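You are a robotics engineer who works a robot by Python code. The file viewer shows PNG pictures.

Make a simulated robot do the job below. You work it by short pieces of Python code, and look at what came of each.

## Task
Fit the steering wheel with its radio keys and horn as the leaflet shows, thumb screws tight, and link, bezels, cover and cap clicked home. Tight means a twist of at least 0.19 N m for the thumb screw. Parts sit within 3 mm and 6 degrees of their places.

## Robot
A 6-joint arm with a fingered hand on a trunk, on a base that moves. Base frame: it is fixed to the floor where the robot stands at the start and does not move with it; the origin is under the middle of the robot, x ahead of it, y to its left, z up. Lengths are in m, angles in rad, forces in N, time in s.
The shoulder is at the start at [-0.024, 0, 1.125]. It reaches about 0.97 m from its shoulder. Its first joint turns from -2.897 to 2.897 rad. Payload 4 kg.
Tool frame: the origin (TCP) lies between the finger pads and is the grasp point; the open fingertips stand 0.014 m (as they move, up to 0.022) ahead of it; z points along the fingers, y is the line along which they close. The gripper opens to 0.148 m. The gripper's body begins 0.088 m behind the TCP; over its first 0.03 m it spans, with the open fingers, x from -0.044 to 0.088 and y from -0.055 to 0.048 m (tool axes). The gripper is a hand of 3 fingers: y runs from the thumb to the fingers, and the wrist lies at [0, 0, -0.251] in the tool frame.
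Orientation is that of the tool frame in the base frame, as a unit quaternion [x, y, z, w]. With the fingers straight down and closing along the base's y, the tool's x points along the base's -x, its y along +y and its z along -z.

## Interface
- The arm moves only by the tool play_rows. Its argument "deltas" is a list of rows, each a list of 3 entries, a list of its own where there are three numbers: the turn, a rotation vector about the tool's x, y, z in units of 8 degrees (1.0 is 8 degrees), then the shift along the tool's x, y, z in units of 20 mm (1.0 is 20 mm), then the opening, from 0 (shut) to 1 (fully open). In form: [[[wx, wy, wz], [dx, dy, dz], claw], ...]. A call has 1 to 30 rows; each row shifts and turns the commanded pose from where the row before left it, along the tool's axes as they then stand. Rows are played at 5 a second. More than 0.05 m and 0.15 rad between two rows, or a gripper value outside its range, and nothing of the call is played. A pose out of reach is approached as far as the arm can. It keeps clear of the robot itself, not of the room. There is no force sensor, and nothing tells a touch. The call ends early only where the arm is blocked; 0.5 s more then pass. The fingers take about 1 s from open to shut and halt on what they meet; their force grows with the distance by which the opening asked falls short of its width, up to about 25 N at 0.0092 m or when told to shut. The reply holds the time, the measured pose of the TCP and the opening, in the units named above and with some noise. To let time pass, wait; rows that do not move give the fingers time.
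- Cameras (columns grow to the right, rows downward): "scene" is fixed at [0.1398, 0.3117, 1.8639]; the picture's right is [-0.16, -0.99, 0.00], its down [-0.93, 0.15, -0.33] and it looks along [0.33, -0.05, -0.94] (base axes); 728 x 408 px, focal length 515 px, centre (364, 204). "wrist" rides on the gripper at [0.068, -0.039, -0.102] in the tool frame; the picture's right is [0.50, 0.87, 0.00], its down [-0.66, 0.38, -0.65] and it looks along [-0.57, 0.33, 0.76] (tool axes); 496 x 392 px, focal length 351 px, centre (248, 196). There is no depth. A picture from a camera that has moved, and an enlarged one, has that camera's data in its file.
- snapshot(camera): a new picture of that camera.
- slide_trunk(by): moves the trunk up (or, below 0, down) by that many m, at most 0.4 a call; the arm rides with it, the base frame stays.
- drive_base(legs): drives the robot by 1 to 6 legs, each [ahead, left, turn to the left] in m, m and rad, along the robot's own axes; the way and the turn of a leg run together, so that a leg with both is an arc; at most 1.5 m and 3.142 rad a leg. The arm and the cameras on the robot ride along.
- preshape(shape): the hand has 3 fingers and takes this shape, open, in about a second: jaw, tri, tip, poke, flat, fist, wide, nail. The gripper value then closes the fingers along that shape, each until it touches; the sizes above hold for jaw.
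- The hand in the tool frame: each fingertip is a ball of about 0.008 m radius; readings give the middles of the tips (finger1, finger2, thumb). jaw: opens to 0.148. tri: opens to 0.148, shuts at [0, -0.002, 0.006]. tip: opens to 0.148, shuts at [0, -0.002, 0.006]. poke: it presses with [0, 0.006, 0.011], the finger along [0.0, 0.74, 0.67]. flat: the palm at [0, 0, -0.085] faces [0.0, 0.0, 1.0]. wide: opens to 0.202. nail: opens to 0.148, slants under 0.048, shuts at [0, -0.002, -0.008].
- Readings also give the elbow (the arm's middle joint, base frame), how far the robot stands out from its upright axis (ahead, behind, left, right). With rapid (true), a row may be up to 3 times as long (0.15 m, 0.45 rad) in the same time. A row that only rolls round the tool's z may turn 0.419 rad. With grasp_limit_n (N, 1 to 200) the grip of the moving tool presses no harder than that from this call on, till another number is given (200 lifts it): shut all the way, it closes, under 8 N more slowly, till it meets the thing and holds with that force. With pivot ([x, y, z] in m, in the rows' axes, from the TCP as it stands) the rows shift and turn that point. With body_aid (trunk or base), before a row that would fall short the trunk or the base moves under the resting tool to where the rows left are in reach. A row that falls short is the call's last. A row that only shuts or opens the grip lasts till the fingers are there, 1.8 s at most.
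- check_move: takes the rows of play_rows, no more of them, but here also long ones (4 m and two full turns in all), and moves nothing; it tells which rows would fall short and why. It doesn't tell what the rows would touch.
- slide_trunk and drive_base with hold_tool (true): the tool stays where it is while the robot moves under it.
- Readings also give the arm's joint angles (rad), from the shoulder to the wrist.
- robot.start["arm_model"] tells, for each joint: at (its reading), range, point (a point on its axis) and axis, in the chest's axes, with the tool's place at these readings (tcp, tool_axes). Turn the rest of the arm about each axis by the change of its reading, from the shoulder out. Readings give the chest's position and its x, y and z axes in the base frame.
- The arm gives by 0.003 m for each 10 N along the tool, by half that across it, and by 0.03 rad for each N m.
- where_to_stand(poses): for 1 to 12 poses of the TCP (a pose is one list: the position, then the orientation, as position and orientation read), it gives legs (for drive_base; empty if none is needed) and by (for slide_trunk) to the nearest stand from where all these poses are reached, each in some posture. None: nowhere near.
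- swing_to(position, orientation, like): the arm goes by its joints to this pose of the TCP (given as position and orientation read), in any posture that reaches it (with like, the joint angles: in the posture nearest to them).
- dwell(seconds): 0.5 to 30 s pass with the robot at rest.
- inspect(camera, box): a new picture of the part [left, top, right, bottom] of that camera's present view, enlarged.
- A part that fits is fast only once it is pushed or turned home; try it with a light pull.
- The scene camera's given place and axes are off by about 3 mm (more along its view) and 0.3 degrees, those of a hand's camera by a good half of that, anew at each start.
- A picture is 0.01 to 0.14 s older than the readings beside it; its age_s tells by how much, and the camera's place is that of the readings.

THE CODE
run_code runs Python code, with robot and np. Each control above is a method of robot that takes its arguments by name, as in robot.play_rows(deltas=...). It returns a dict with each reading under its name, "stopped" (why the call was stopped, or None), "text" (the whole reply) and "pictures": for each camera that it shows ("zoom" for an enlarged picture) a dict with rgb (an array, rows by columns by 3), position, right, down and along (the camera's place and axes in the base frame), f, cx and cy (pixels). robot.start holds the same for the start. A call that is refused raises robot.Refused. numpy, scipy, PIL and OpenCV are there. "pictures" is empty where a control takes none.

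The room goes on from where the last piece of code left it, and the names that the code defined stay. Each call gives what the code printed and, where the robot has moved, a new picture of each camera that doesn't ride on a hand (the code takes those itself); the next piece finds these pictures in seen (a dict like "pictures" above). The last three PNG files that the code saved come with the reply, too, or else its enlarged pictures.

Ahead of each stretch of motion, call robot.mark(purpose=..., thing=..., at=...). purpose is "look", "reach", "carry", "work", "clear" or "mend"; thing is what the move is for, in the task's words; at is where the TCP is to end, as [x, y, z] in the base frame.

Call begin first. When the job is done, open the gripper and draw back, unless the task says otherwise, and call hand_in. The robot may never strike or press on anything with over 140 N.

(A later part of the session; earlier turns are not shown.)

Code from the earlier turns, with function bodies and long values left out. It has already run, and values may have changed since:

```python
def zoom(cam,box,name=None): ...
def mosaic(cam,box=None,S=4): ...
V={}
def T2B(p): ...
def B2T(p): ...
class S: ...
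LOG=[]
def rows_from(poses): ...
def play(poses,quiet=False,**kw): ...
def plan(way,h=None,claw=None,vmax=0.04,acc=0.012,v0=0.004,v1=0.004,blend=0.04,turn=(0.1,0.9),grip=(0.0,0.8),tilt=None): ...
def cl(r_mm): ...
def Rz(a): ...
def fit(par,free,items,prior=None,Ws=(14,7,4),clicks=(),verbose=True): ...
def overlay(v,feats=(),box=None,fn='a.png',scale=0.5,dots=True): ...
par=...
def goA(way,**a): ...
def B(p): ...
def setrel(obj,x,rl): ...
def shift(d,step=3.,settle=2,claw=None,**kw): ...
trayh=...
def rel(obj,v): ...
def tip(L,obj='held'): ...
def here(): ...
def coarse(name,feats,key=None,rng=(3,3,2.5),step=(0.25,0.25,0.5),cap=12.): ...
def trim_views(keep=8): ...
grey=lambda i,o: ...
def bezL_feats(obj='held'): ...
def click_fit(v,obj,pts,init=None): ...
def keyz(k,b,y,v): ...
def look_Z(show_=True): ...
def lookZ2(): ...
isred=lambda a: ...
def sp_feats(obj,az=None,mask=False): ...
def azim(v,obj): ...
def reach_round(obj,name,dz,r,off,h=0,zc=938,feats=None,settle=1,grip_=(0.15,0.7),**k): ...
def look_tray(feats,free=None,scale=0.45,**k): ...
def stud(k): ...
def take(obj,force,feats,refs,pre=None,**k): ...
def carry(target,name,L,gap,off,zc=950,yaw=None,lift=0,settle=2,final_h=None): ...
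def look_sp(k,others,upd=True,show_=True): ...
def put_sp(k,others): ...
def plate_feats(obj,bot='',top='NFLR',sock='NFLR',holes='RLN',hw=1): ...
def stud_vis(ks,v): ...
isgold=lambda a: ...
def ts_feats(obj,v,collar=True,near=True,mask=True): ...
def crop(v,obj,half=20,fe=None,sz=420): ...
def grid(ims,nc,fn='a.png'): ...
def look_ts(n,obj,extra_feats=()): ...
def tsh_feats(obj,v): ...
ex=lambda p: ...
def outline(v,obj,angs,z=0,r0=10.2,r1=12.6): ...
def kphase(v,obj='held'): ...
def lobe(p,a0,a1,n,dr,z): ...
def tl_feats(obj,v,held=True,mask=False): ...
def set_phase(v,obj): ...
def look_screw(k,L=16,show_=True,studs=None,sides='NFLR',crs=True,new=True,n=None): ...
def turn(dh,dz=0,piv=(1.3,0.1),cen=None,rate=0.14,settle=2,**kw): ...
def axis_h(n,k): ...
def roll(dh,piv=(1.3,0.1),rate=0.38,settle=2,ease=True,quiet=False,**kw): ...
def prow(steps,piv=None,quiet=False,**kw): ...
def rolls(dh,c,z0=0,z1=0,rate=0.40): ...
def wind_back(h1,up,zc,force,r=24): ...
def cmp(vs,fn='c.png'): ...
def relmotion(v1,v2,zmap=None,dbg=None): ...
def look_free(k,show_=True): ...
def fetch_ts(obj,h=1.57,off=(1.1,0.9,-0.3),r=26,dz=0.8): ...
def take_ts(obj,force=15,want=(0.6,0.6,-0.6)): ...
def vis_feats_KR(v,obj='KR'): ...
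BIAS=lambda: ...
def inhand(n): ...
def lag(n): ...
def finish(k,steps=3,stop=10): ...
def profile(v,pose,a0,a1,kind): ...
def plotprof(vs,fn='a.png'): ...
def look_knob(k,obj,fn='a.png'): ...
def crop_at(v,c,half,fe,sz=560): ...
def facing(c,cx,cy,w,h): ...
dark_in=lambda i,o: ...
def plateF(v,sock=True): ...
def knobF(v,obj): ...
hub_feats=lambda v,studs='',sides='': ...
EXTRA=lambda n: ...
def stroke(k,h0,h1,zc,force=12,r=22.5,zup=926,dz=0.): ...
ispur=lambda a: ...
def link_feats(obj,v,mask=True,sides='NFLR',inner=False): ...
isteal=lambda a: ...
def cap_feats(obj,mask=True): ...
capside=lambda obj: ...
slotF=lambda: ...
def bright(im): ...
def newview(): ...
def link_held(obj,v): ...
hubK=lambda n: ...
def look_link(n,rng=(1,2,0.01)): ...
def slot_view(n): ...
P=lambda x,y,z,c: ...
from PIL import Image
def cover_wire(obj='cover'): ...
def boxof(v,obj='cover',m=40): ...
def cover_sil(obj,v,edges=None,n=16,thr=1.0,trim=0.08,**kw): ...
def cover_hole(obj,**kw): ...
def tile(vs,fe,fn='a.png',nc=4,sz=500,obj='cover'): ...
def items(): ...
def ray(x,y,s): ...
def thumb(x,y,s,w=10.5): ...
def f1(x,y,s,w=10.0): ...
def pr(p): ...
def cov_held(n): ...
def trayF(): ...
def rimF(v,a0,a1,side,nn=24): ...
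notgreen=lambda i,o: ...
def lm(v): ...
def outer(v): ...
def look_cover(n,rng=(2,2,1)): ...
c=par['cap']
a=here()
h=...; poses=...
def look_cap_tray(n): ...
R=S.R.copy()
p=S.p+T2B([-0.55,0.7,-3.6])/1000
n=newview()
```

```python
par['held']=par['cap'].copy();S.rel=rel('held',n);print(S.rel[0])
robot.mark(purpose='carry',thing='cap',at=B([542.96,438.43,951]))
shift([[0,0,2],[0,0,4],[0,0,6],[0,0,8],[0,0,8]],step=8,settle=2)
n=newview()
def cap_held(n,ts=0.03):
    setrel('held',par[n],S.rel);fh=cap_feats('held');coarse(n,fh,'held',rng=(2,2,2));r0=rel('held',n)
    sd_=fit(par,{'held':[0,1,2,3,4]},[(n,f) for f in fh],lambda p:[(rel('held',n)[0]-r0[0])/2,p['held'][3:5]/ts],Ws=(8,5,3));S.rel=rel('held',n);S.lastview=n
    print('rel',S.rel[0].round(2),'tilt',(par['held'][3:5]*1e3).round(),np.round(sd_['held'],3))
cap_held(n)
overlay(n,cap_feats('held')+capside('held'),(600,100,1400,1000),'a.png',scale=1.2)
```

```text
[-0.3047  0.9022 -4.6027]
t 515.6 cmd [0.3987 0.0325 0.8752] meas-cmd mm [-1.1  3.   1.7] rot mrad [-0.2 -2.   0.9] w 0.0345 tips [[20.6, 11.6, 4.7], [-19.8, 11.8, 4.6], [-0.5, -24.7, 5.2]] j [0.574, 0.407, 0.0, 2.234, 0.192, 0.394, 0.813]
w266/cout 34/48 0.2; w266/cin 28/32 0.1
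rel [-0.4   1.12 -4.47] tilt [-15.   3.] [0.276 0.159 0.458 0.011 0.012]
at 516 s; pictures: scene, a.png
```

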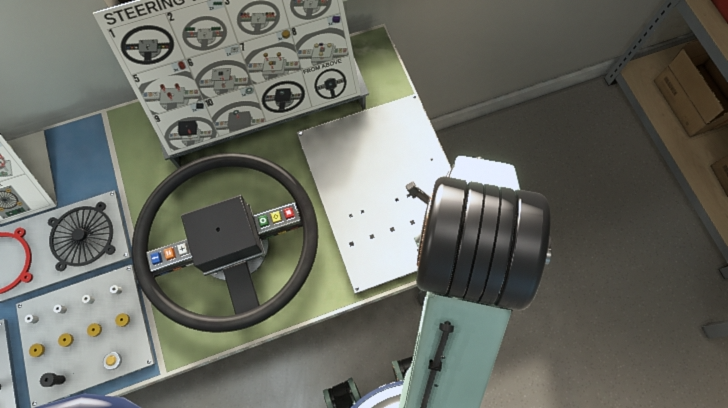

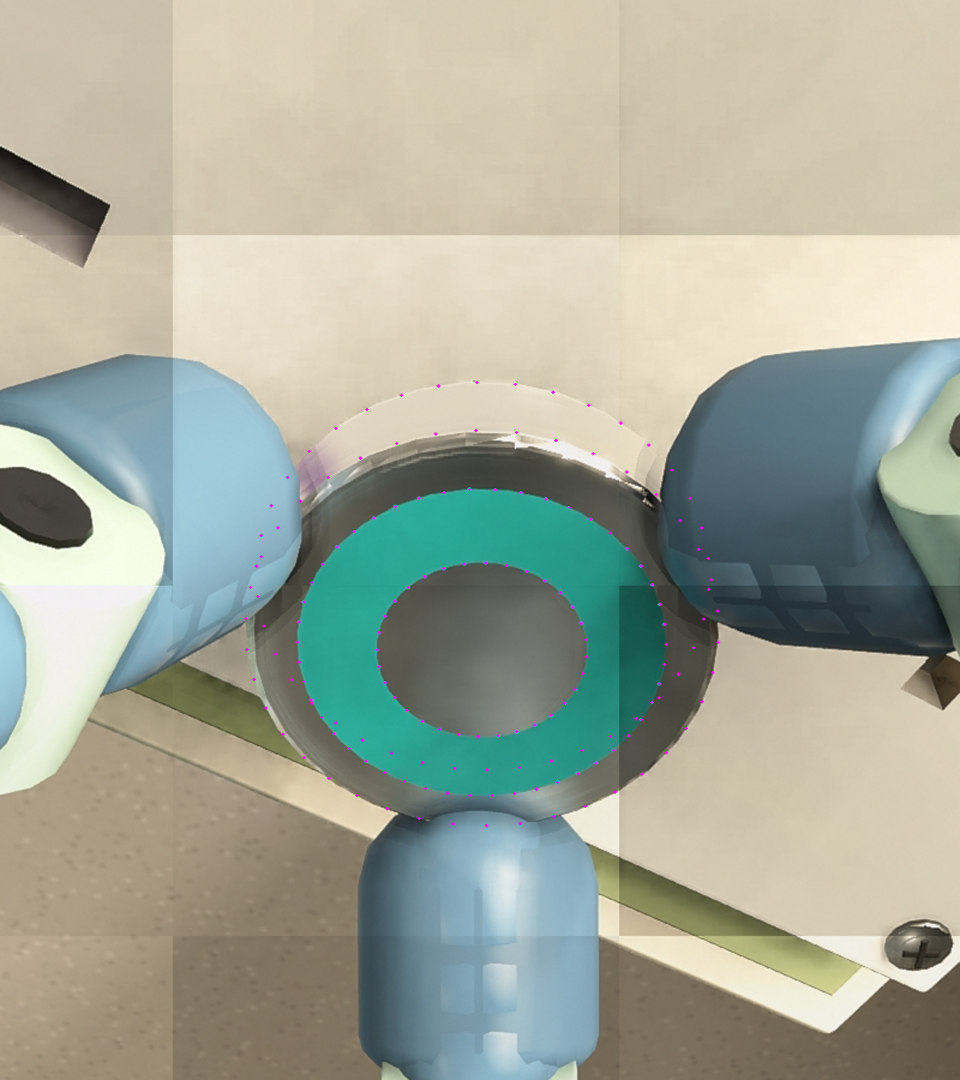

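```python
HOLE=np.array([542.96,438.45,937.3])
S.off=np.array([-2.3,1.3,1.6,0,0,0.0])
t=HOLE+[0,0,8.7+15]-Rz(-np.pi/2)@S.rel[0];a=here();print(t)
goA([[a[0],a[1],988],[t[0],t[1],988],t],vmax=0.036,v0=0.008,v1=0.003,blend=0.04,settle=3)
n=newview()
def look_cap(n,L=9):
    fx=cover_sil('CW',n,['LT','NT','RT','FB','FR'],n=24);coarse(n,fx,rng=(3,3,2));a,b=V[n]['rd']
    sd_=fit(par,{n:None},[(n,f) for f in fx],lambda p:[(p[n]-a)/[1.5,1.5,1.5,.003,.003,.003],(p[n]-b)/[1.5,1.5,1.5,.003,.003,.003]],Ws=(8,5,3))
    print(n,par[n].round(2),'off',((par[n]-V[n]['c6'])*[1,1,1,1e3,1e3,1e3]).round(1),'sd',np.round(sd_[n][:3],2))
    cap_held(n);print('top',par['held'][:3].round(2),'pin tip-hole',(tip(8.7+L)-HOLE).round(2),'bottom-hole',(tip(8.7)-HOLE).round(2))
    overlay(n,fx+cap_feats('held')+cover_hole('CW'),(0,0,1984,1350),'a.png',scale=0.75)
look_cap(n)
zoom('scene',(410,220,470,260),'b.png')
```

```text
[541.8383 438.045  965.4714]
t 519.9 cmd [0.5441 0.4367 0.9639] meas-cmd mm [-1.9  3.6  0.9] rot mrad [-0.2 -2.  -1.1] w 0.0343 tips [[19.8, 12.2, 4.7], [-19.8, 11.8, 4.6], [-0.5, -24.7, 5.2]] j [-0.41, 0.429, 0.0, 1.772, -0.073, 0.817, 2.021]
w267/cvFR 23/24 0.0; w267/cvNT 6/24 0.6; w267/cvFB 4/24 0.3; w267/cvRT 15/24 0.1; w267/cvLT 14/24 0.2
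w267 [541.61 437.89 964.72   0.    -0.    -1.57] off [-2.5  1.1  0.9  0.6 -1.7 -2.2] sd [0.14 0.11 0.13]
w267/cout 37/48 0.2; w267/cin 28/32 0.4
rel [-0.51  1.13 -4.62] tilt [-22.   6.] [0.27  0.158 0.453 0.011 0.011]
top [542.75 438.41 960.1 ] pin tip-hole [-0.33 -0.42  5.11] bottom-hole [-0.27 -0.23 14.1 ]
at 520 s; pictures: scene, a.png, b.png
```

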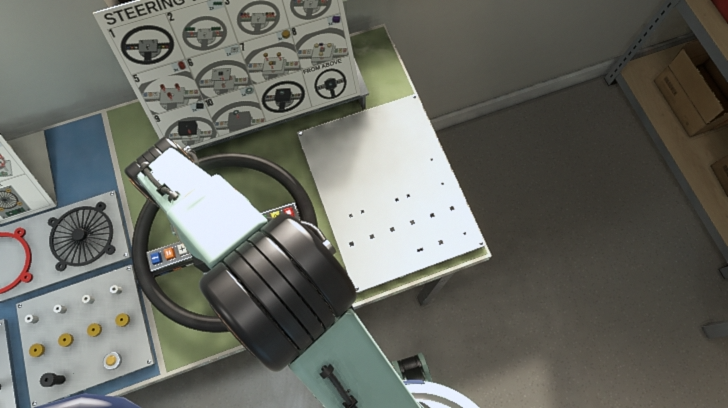

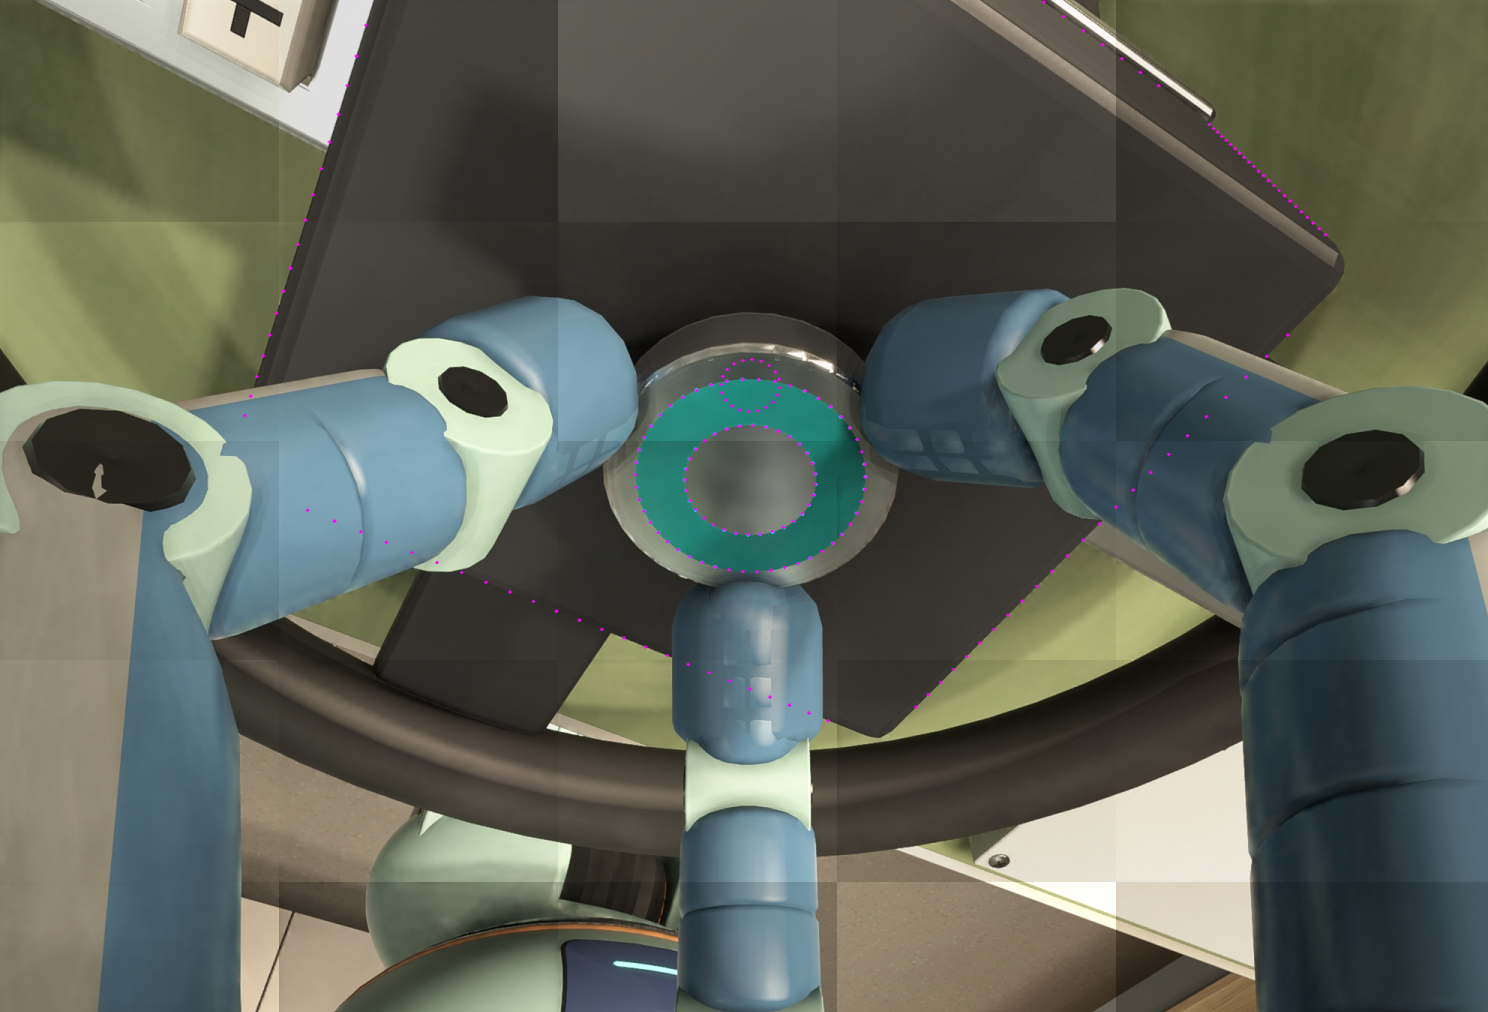

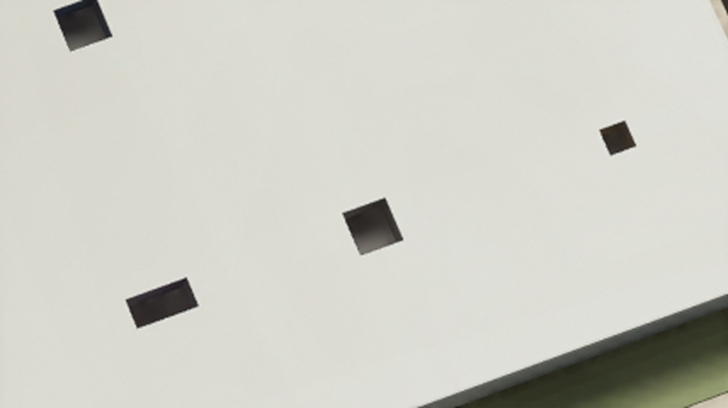

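```python
robot.mark(purpose='carry',thing='cap',at=B([541.9,438.3,951]))
shift([[0.15,0.4,-1.5],[0,0,-3.0]],step=1.6,settle=2)
n=newview();look_cap(n)
```

```text
t 521.0 cmd [0.5443 0.4371 0.9594] meas-cmd mm [-0.6  2.8  2.3] rot mrad [-0.2 -2.  -1.1] w 0.0343 tips [[19.8, 12.2, 4.7], [-19.8, 11.8, 4.6], [-0.5, -24.7, 5.2]] j [-0.41, 0.44, 0.0, 1.77, -0.073, 0.81, 2.021]
w268/cvFR 24/24 0.1; w268/cvNT 9/24 0.5; w268/cvFB 7/24 0.2; w268/cvRT 15/24 0.0; w268/cvLT 13/24 0.1
w268 [542.82 438.2  960.16   0.    -0.    -1.57] off [-1.5  1.1  0.8  0.9 -1.5 -2.1] sd [0.13 0.1  0.12]
w268/cout 38/48 0.2; w268/cin 27/32 0.4
rel [-0.52  1.13 -4.61] tilt [-21.   7.] [0.267 0.154 0.444 0.011 0.011]
top [543.96 438.72 955.56] pin tip-hole [ 0.88 -0.1   0.56] bottom-hole [0.94 0.09 9.56]
at 521 s; pictures: scene, a.png
```

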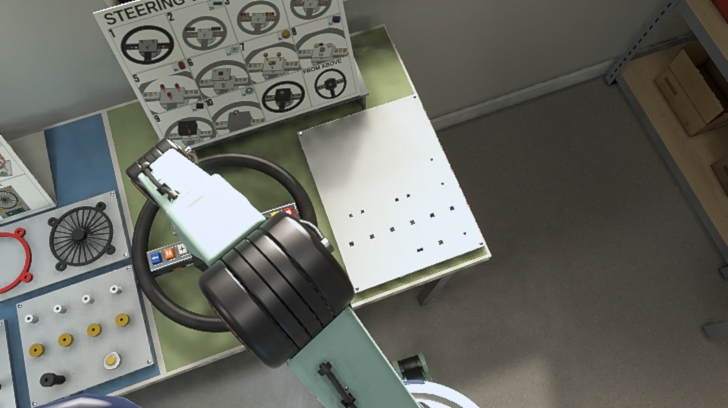

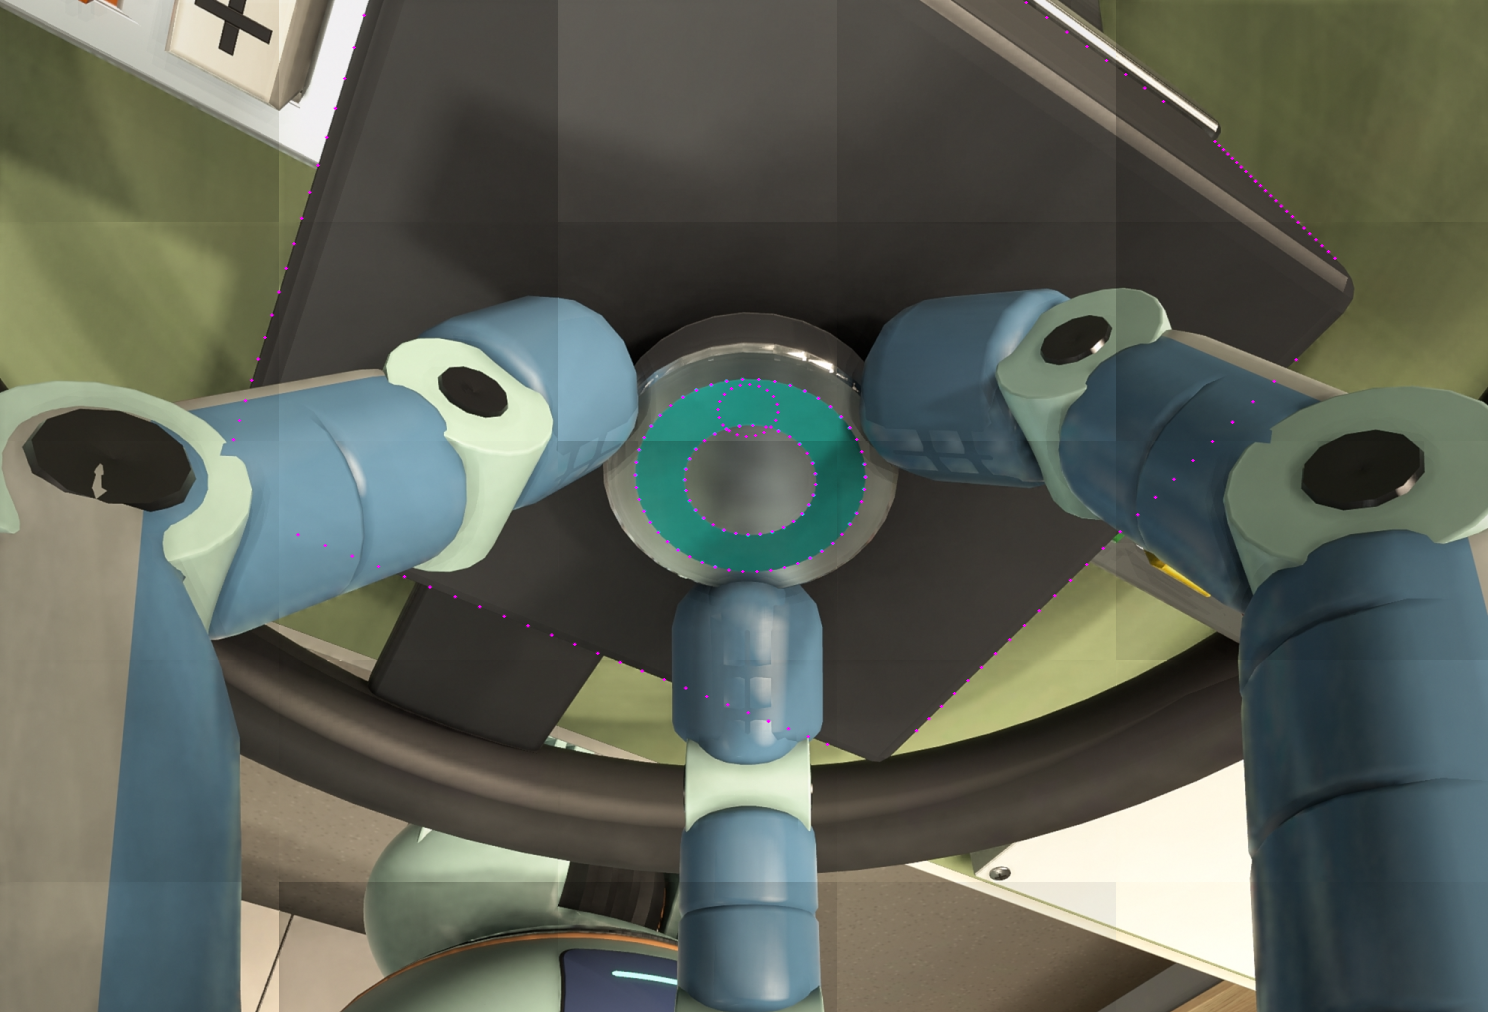

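```python
shift([[-0.45,0.05,-0.5],[0,0,-1.6]],step=1.0,settle=2)
n=newview();look_cap(n)
```

```text
t 522.1 cmd [0.5438 0.4372 0.9573] meas-cmd mm [-1.4  2.6  1.7] rot mrad [-0.2 -2.   0.9] w 0.0343 tips [[19.8, 12.2, 4.7], [-19.8, 11.8, 4.6], [-0.5, -24.7, 5.2]] j [-0.412, 0.44, 0.0, 1.775, -0.073, 0.805, 2.023]
w269/cvFR 24/24 0.1; w269/cvNT 10/24 0.2; w269/cvFB 6/24 0.2; w269/cvRT 13/24 0.1; w269/cvLT 15/24 0.2
w269 [541.68 438.55 959.01   0.    -0.    -1.57] off [-2.2  1.4  1.7  0.4 -1.4 -0.8] sd [0.13 0.1  0.12]
w269/cout 38/48 0.2; w269/cin 29/32 0.4
rel [-0.51  1.12 -4.64] tilt [-23.   7.] [0.259 0.152 0.432 0.011 0.011]
top [542.8  439.06 954.38] pin tip-hole [-0.29  0.21 -0.62] bottom-hole [-0.23  0.42  8.38]
at 522 s; pictures: scene, a.png
```

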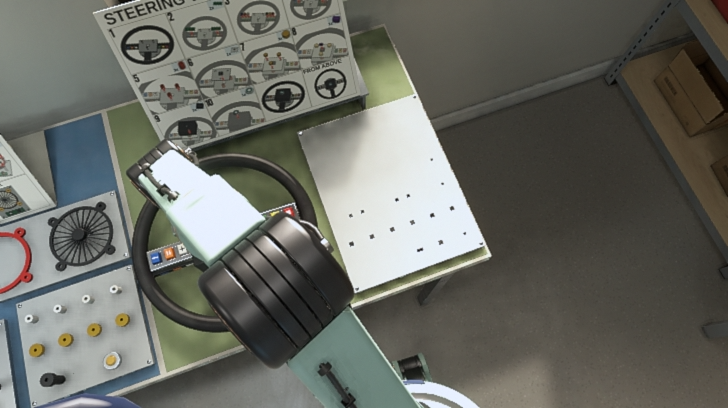

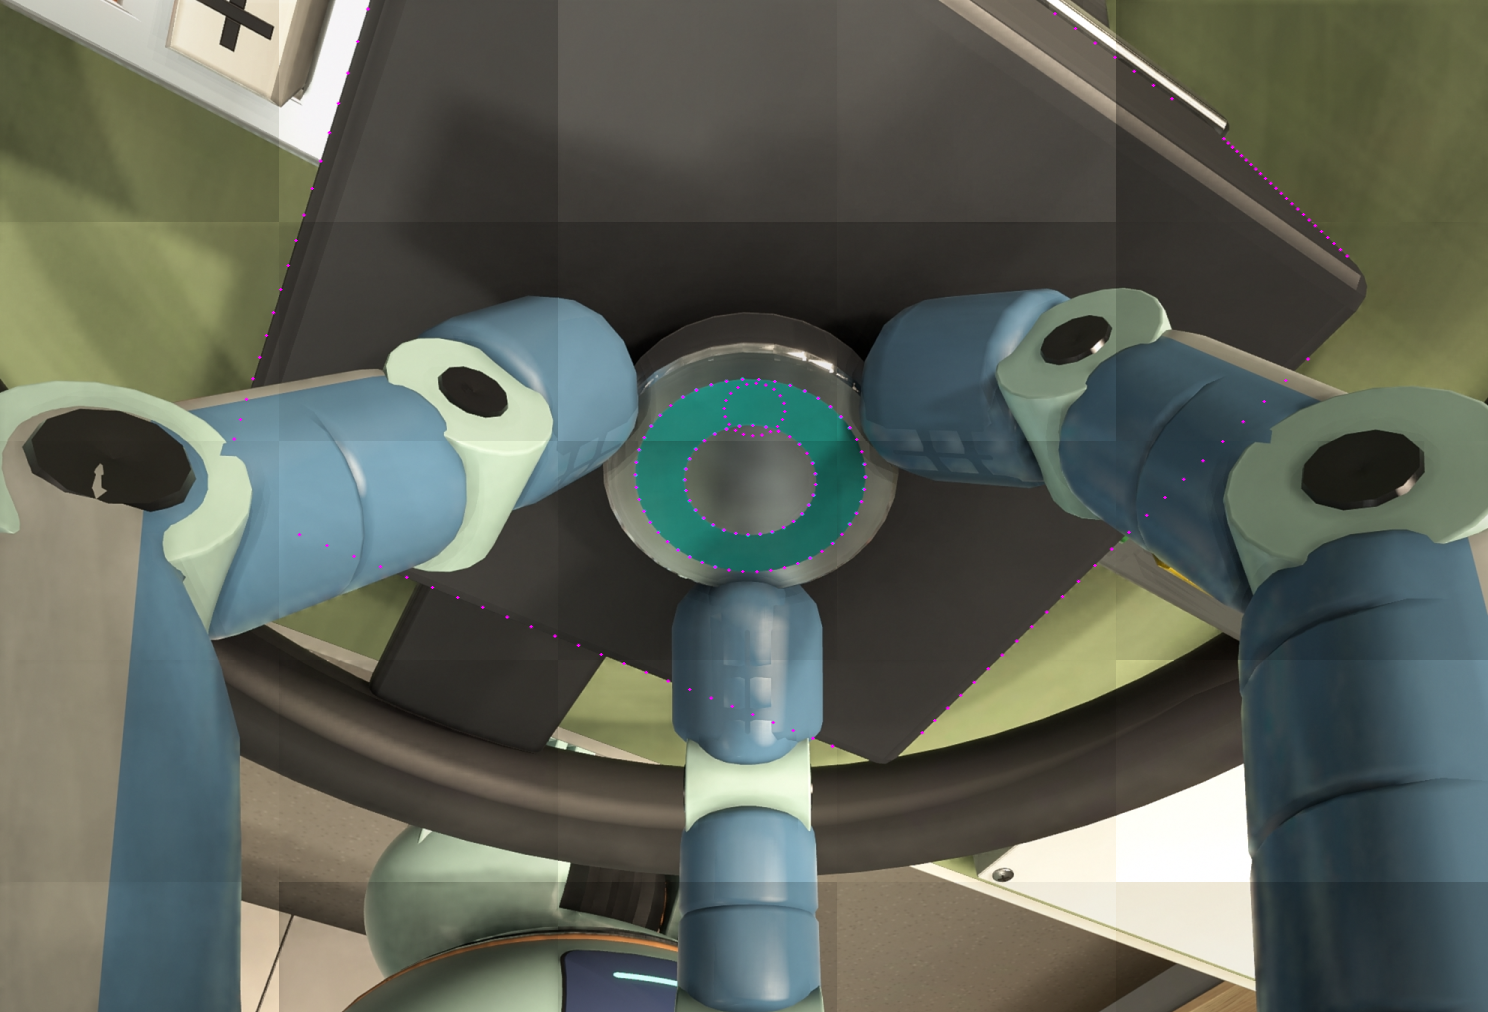

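```python
shift([[0,0,-4.2]],step=1.1,settle=2)
n=newview();look_cap(n)
```

```text
t 523.4 cmd [0.5438 0.4372 0.9531] meas-cmd mm [-0.6  2.6  2.8] rot mrad [-0.2 -2.   0.9] w 0.0343 tips [[19.8, 12.2, 4.7], [-19.8, 11.8, 4.6], [-0.5, -24.7, 5.2]] j [-0.412, 0.449, 0.0, 1.775, -0.075, 0.798, 2.025]
w270/cvFR 24/24 0.1; w270/cvNT 13/24 0.2; w270/cvFB 7/24 0.1; w270/cvRT 15/24 0.0; w270/cvLT 13/24 0.2
w270 [541.92 438.86 954.75  -0.    -0.    -1.57] off [-1.9  1.7  1.7 -0.6 -1.5 -1.5] sd [0.13 0.09 0.11]
w270/cout 40/48 0.2; w270/cin 24/32 0.4
rel [-0.37  1.14 -4.53] tilt [-38.   7.] [0.271 0.167 0.462 0.012 0.011]
top [543.07 439.23 950.22] pin tip-hole [-0.03  0.1  -4.77] bottom-hole [0.04 0.45 4.22]
at 523 s; pictures: scene, a.png
```

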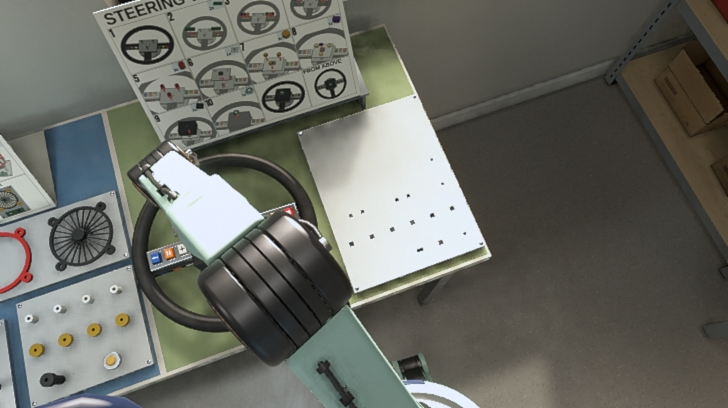

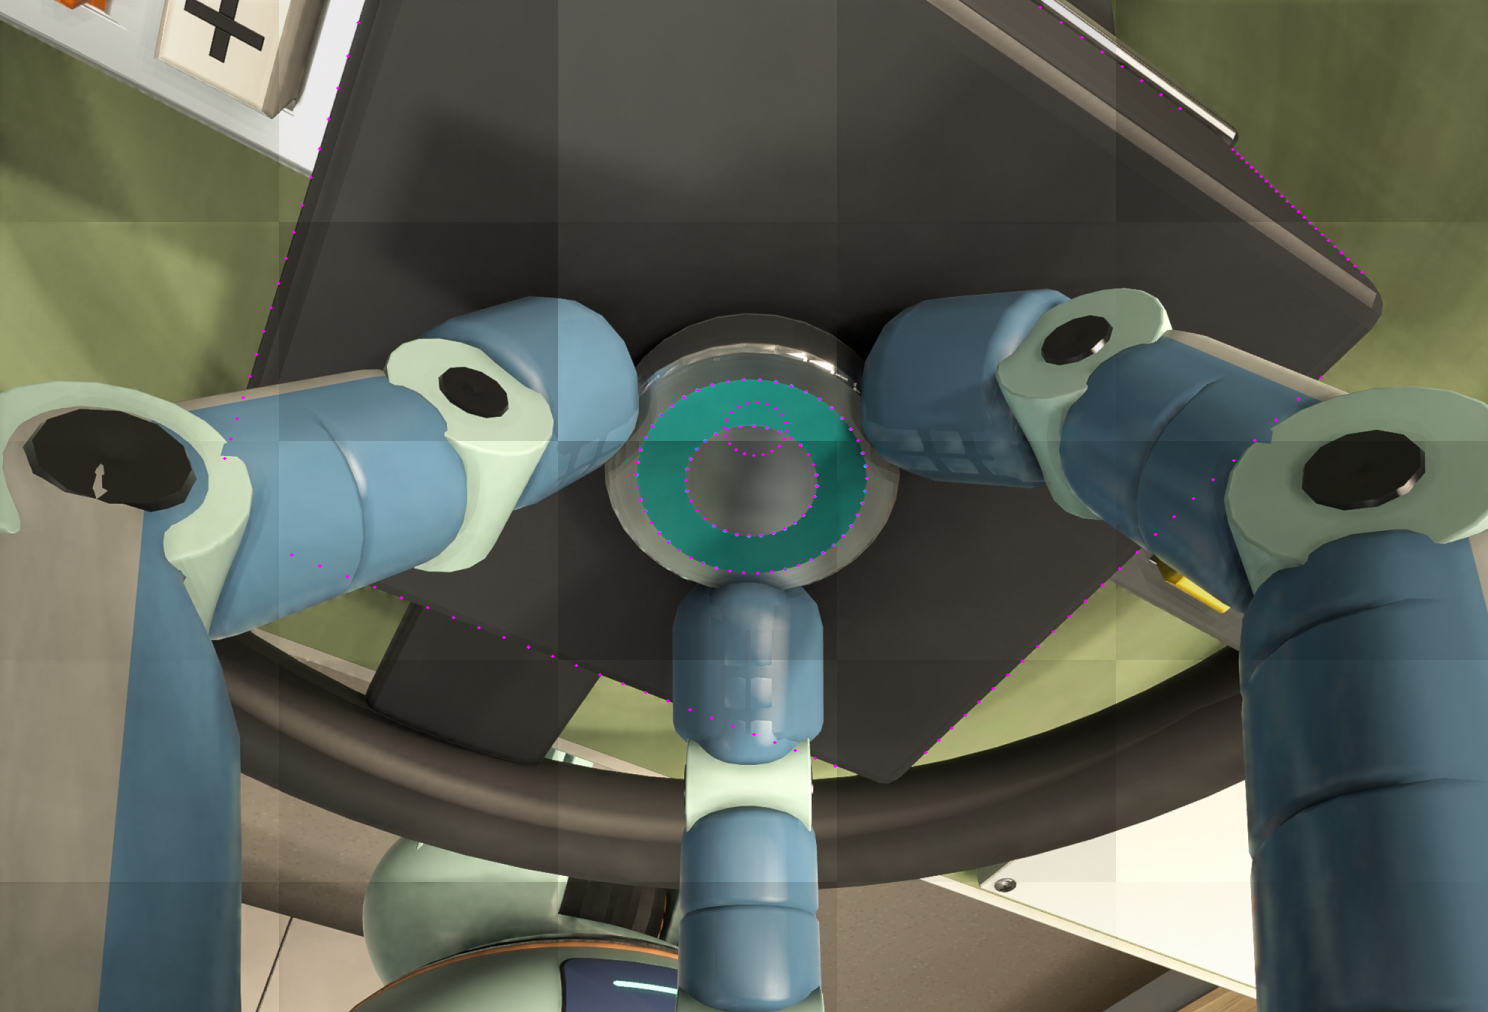

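```python
robot.mark(purpose='work',thing='cap',at=B([541.8,438.0,950.5]))
shift([[-0.1,-0.75,-1.0],[0,0,-6.6]],step=1.2,settle=2)
n=newview();look_cap(n)
```

```text
t 525.6 cmd [0.5437 0.4364 0.9455] meas-cmd mm [0.5 3.3 5.3] rot mrad [ 5.8 -2.5 -1.1] w 0.0356 tips [[19.9, 12.9, 4.5], [-19.8, 11.8, 4.6], [0.1, -22.9, 5.0]] j [-0.407, 0.454, 0.0, 1.778, -0.07, 0.784, 2.016]
w271/cvFR 24/24 0.0; w271/cvNT 15/24 0.3; w271/cvFB 7/24 0.1; w271/cvRT 15/24 0.1; w271/cvLT 15/24 0.1
w271 [542.1  437.93 950.78   0.    -0.    -1.57] off [-1.6  1.5  5.3  4.2 -2.5 -1.6] sd [0.11 0.08 0.1 ]
w271/cout 39/48 0.2; w271/cin 29/32 0.4
rel [-0.17  0.73 -3.26] tilt [-5.  1.] [0.246 0.148 0.407 0.01  0.011]
top [542.83 438.12 947.52] pin tip-hole [-0.14 -0.42 -7.48] bottom-hole [-0.13 -0.38  1.52]
at 526 s; pictures: scene, a.png
```

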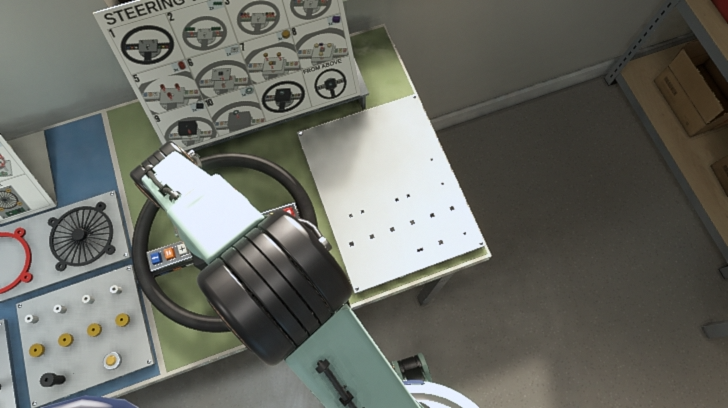

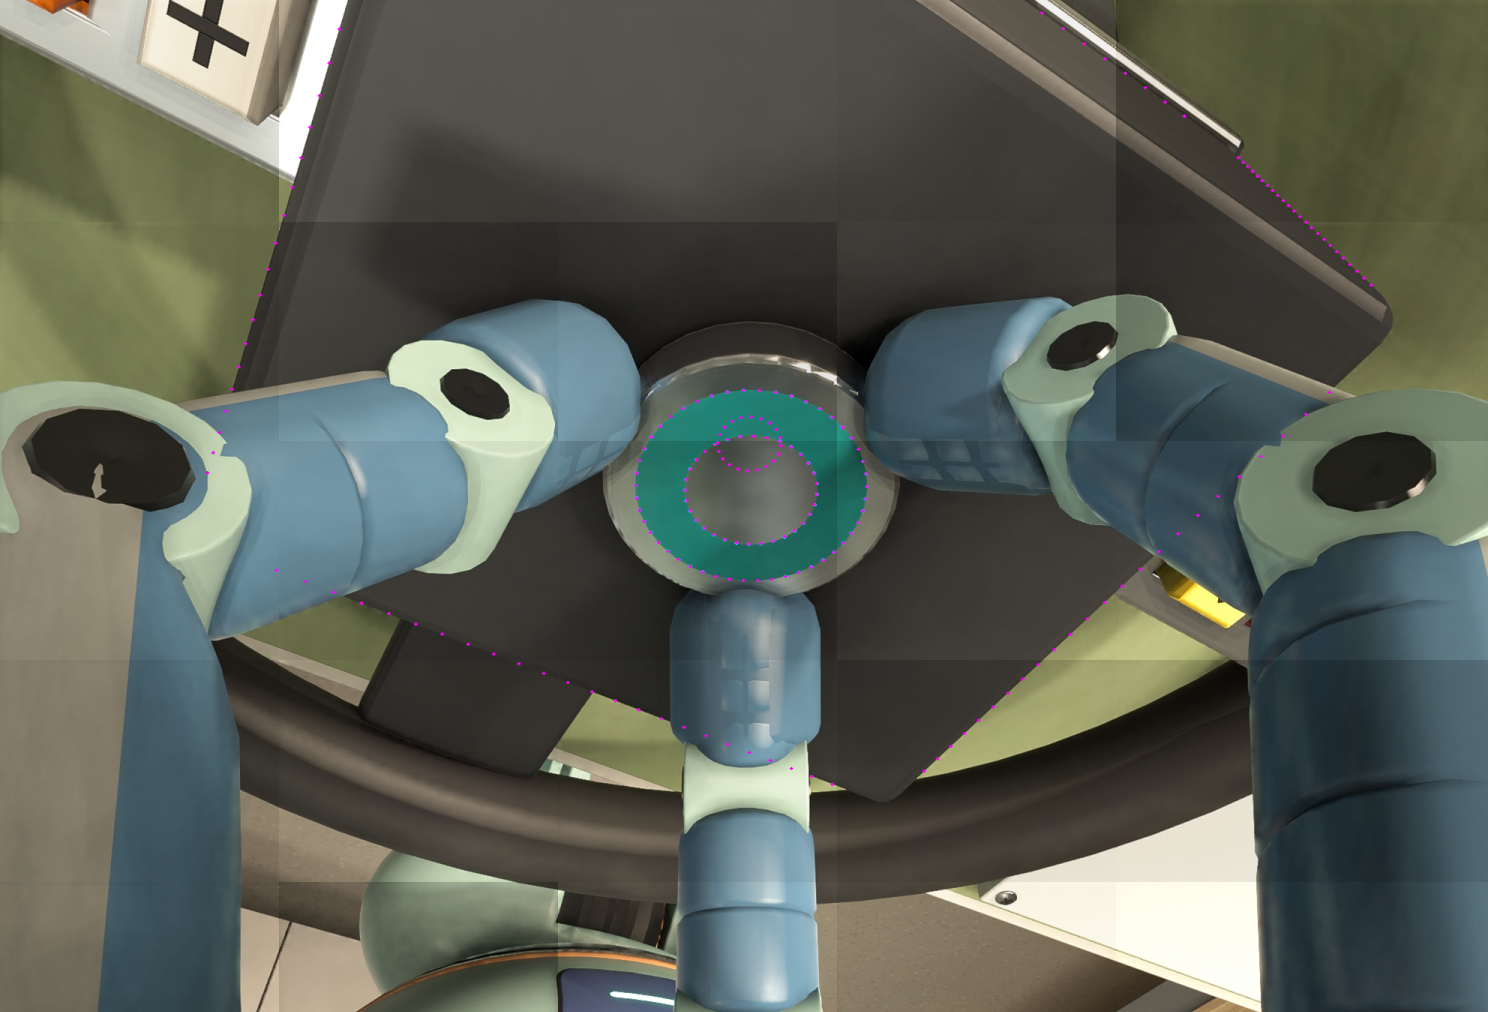

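```python
R=S.R.copy()
robot.mark(purpose='work',thing='cap',at=B([542.9,438.4,960.5]))
play([P(543.7,436.5,949.0,cl(23)),P(543.9,436.6,950.5,cl(27.5)),P(544.4,436.8,956,cl(28)),P(544.9,437.0,963,cl(27)),P(545.1,437.1,966,cl(18)),P(545.1,437.1,966,cl(10)),P(545.1,437.1,964.5,0)],grasp_limit_n=25,quiet=True)
play([P(545.1,437.1,z,0) for z in(962,959.5,957.5,955.7,954,952.6)]+[P(545.1,437.1,952.6,0)]*3)
n=newview()
def look_cap2(n,z0=946.0):
    fx=cover_sil('CW',n,['LT','NT','RT','FB','FR'],n=24);coarse(n,fx,rng=(3,3,2));a,b=V[n]['rd']
    sd_=fit(par,{n:None},[(n,f) for f in fx],lambda p:[(p[n]-a)/[1.5,1.5,1.5,.003,.003,.003],(p[n]-b)/[1.5,1.5,1.5,.003,.003,.003]],Ws=(8,5,3))
    print(n,par[n].round(2),'off',((par[n]-V[n]['c6'])*[1,1,1,1e3,1e3,1e3]).round(1))
    par['CP']=np.r_[HOLE[:2],z0,0,0,0];fc=cap_feats('CP',mask=False);coarse(n,fc,'CP',rng=(0.5,0.5,2))
    sd_=fit(par,{'CP':[0,1,2,3,4]},[(n,f) for f in fc],lambda p:[(p['CP'][:2]-HOLE[:2])/0.3,p['CP'][3:5]/0.02],Ws=(6,4,3))
    print('cap',par['CP'].round(3),np.round(sd_['CP'],3),'gap',round(par['CP'][2]-8.7-HOLE[2],2))
    overlay(n,fx+fc+capside('CP'),(550,200,1450,950),'a.png',scale=1.3)
look_cap2(n)
```

```text
t 529.6 cmd [0.5451 0.4371 0.9526] meas-cmd mm [-1.   1.6  3.3] rot mrad [-0.  -0.  -1.1] w 0.0366 tips [[18.7, 11.6, 4.2], [-19.0, 10.0, 3.9], [-0.1, -23.2, 3.8]] j [-0.41, 0.449, 0.0, 1.775, -0.075, 0.798, 2.021]
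w272/cvFR 24/24 0.1; w272/cvNT 11/24 0.2; w272/cvFB 7/24 0.1; w272/cvRT 15/24 0.1; w272/cvLT 13/24 0.1
w272 [542.41 438.14 955.07  -0.    -0.    -1.57] off [-2.7  1.   2.5 -0.4 -0.6 -1.9]

cap [542.96  438.45  944.446  -0.     -0.      0.   ] [nan nan nan nan nan] gap -1.55
at 530 s; pictures: scene, a.png
```

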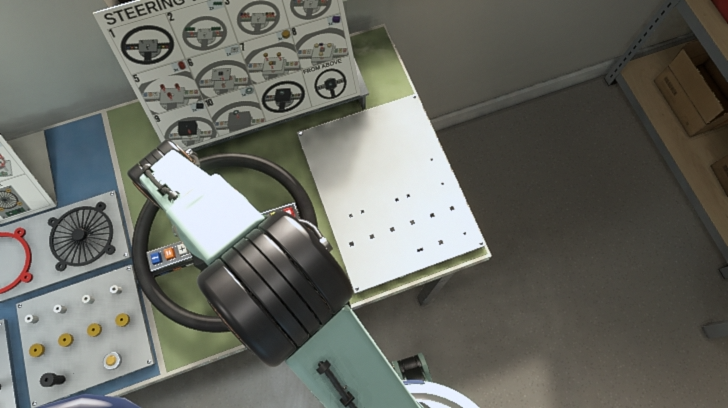

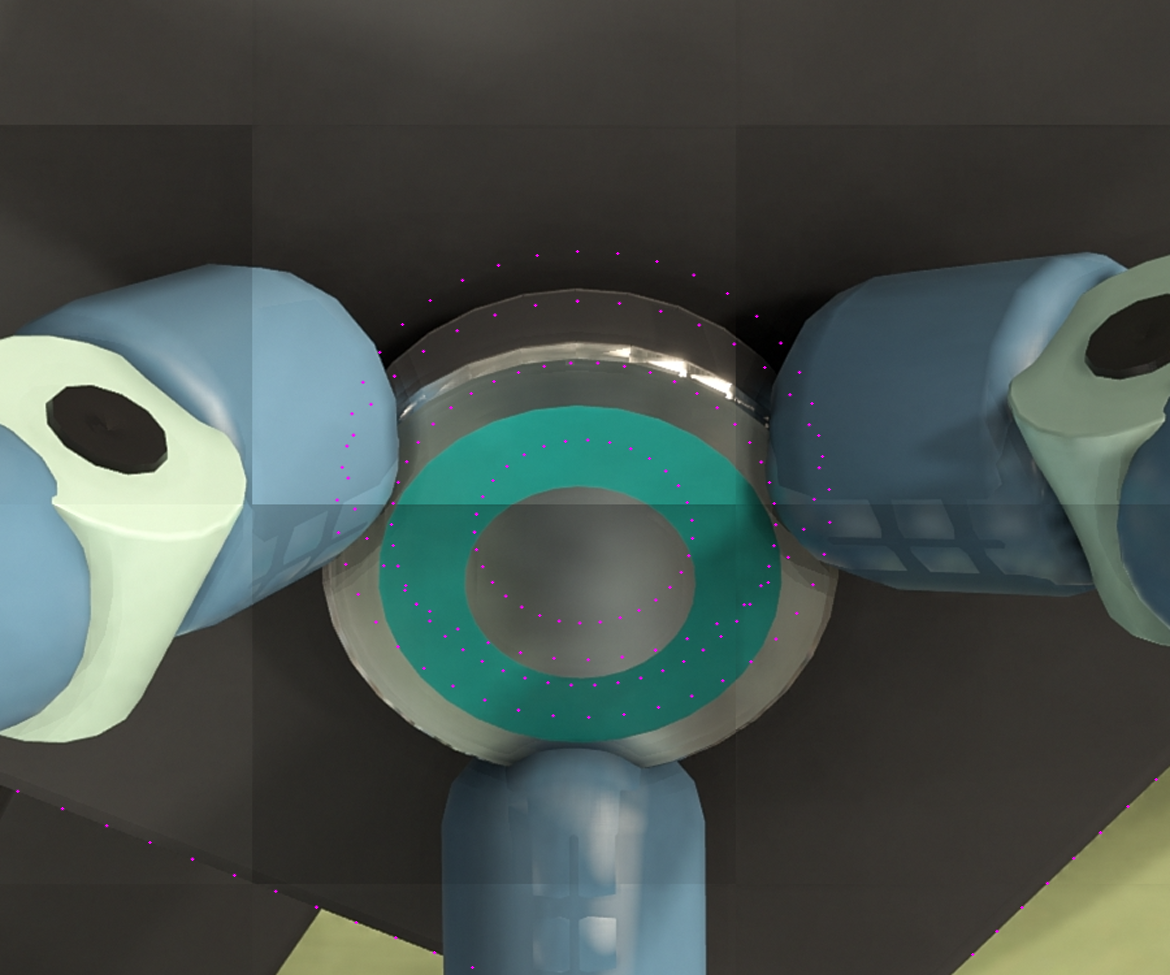

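```python
for q in LOG[-3:]: print((1000*B2T(q[0])).round(1),q[2]['time_s'],(1000*B2T(np.array(q[2]['position']))).round(1),q[2]['width'],np.round(1000*np.array(q[2]['fingertips']),1).tolist(),q[2]['stopped'])
look_cap2(n,951.5)
print(rel('CP',n)[0])
```

```text
[543.7 436.4 945.5] 525.6 [544.3 439.7 950.8] 0.0356 [[19.9, 12.9, 4.5], [-19.8, 11.8, 4.6], [0.1, -22.9, 5.0]] None
[545.1 437.1 964.5] 527.7 [543.  437.7 966.6] 0.0363 [[18.7, 11.6, 4.2], [-19.0, 10.0, 3.9], [0.2, -24.1, 5.0]] None
[545.1 437.1 952.6] 529.6 [544.1 438.7 955.9] 0.0366 [[18.7, 11.6, 4.2], [-19.0, 10.0, 3.9], [-0.1, -23.2, 3.8]] None
w272/cvFR 24/24 0.1; w272/cvNT 12/24 0.3; w272/cvFB 7/24 0.1; w272/cvRT 15/24 0.1; w272/cvLT 13/24 0.1
w272 [542.41 438.14 955.07  -0.    -0.    -1.57] off [-2.7  1.   2.5 -0.5 -0.6 -1.9]
w272/cout 34/48 0.3; w272/cin 21/32 0.6
cap [543.126 438.831 951.29   -0.015   0.024   0.   ] [0.198 0.136 0.345 0.011 0.01 ] gap 5.29
[-0.6928  0.7155 -3.7791]
at 530 s; pictures: a.png
```

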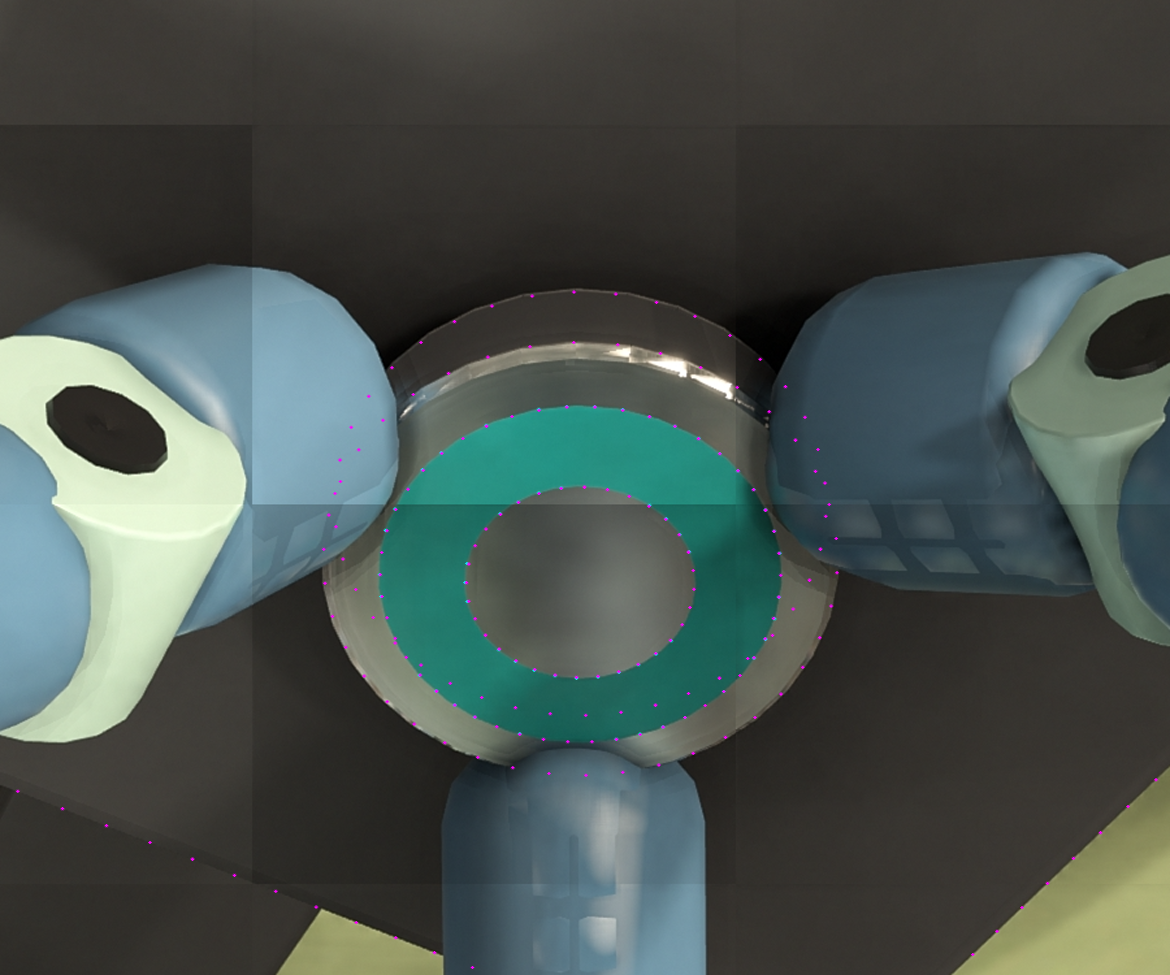

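```python
robot.mark(purpose='work',thing='cap',at=B([542.2,437.8,949.8]))
play([P(544.7,436.8,z,0) for z in(951.2,949.8,948.3,946.8,945.3,944.0)]+[P(544.7,436.8,943.2,0)]*3)
n=newview();look_cap2(n,946.5);print(rel('CP',n)[0])
```

```text
t 531.5 cmd [0.5447 0.4368 0.9432] meas-cmd mm [-1.7  2.2  7.1] rot mrad [ 3.6 -4.3 -3.1] w 0.0373 tips [[18.7, 11.6, 4.2], [-19.0, 10.0, 3.9], [-0.1, -23.2, 3.8]] j [-0.41, 0.456, 0.0, 1.78, -0.075, 0.78, 2.023]
w273/cvFR 24/24 0.1; w273/cvNT 12/24 0.2; w273/cvFB 8/24 0.1; w273/cvRT 15/24 0.0; w273/cvLT 14/24 0.1
w273 [542.22 438.17 949.76   0.    -0.    -1.57] off [-2.5  1.4  6.6  2.3 -4.7 -3.4]
w273/cout 45/48 0.2; w273/cin 27/32 0.6
cap [543.041 438.649 947.259  -0.008   0.013   0.   ] [0.18  0.113 0.305 0.009 0.008] gap 1.26
[-0.4664  0.8129 -2.5099]
at 532 s; pictures: scene, a.png
```

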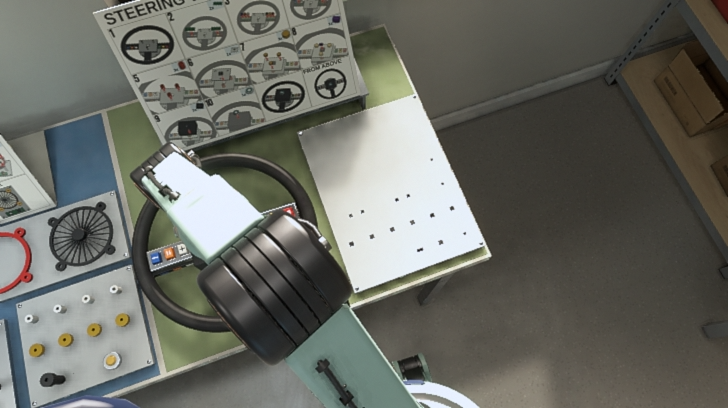

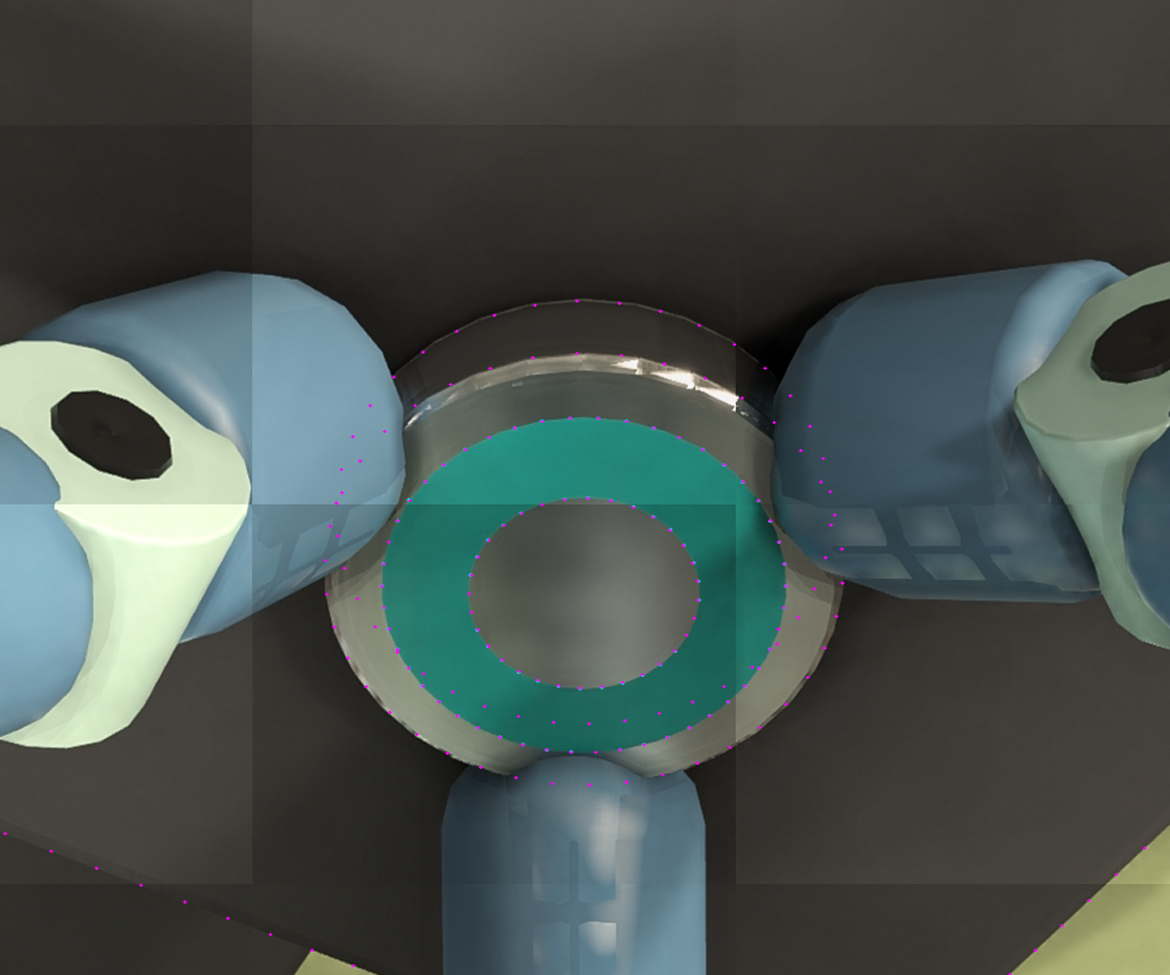

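```python
print(par['tray'])
robot.mark(purpose='work',thing='cap',at=B([542.2,437.8,951.6]))
play([P(544.9,436.9,z,0) for z in(945.5,947.8,949.6,951.0)]+[P(544.9,436.9,952.1,0)]*3)
n=newview();look_cap2(n,947.8);print(rel('CP',n)[0])
```

```text
[514.4685 122.5203 833.9373   0.       0.      -0.0005]
t 533.2 cmd [0.5449 0.4369 0.9521] meas-cmd mm [-1.4  1.8  1.7] rot mrad [-0.2 -2.  -1.1] w 0.0365 tips [[18.7, 11.6, 4.2], [-19.0, 10.0, 3.9], [-0.1, -23.2, 3.8]] j [-0.41, 0.45, 0.0, 1.775, -0.075, 0.794, 2.023]
w274/cvFR 24/24 0.1; w274/cvNT 10/24 0.2; w274/cvFB 8/24 0.1; w274/cvRT 16/24 0.0; w274/cvLT 13/24 0.1
w274 [542.11 438.16 953.33  -0.    -0.    -1.57] off [-2.8  1.3  1.2 -0.7 -0.5 -2.2]
w274/cout 41/48 0.2; w274/cin 23/32 0.4
cap [543.196 438.706 949.887  -0.015   0.029   0.   ] [0.184 0.112 0.31  0.009 0.009] gap 3.89
[-0.5408  1.0844 -3.4408]
at 533 s; pictures: scene, a.png
```

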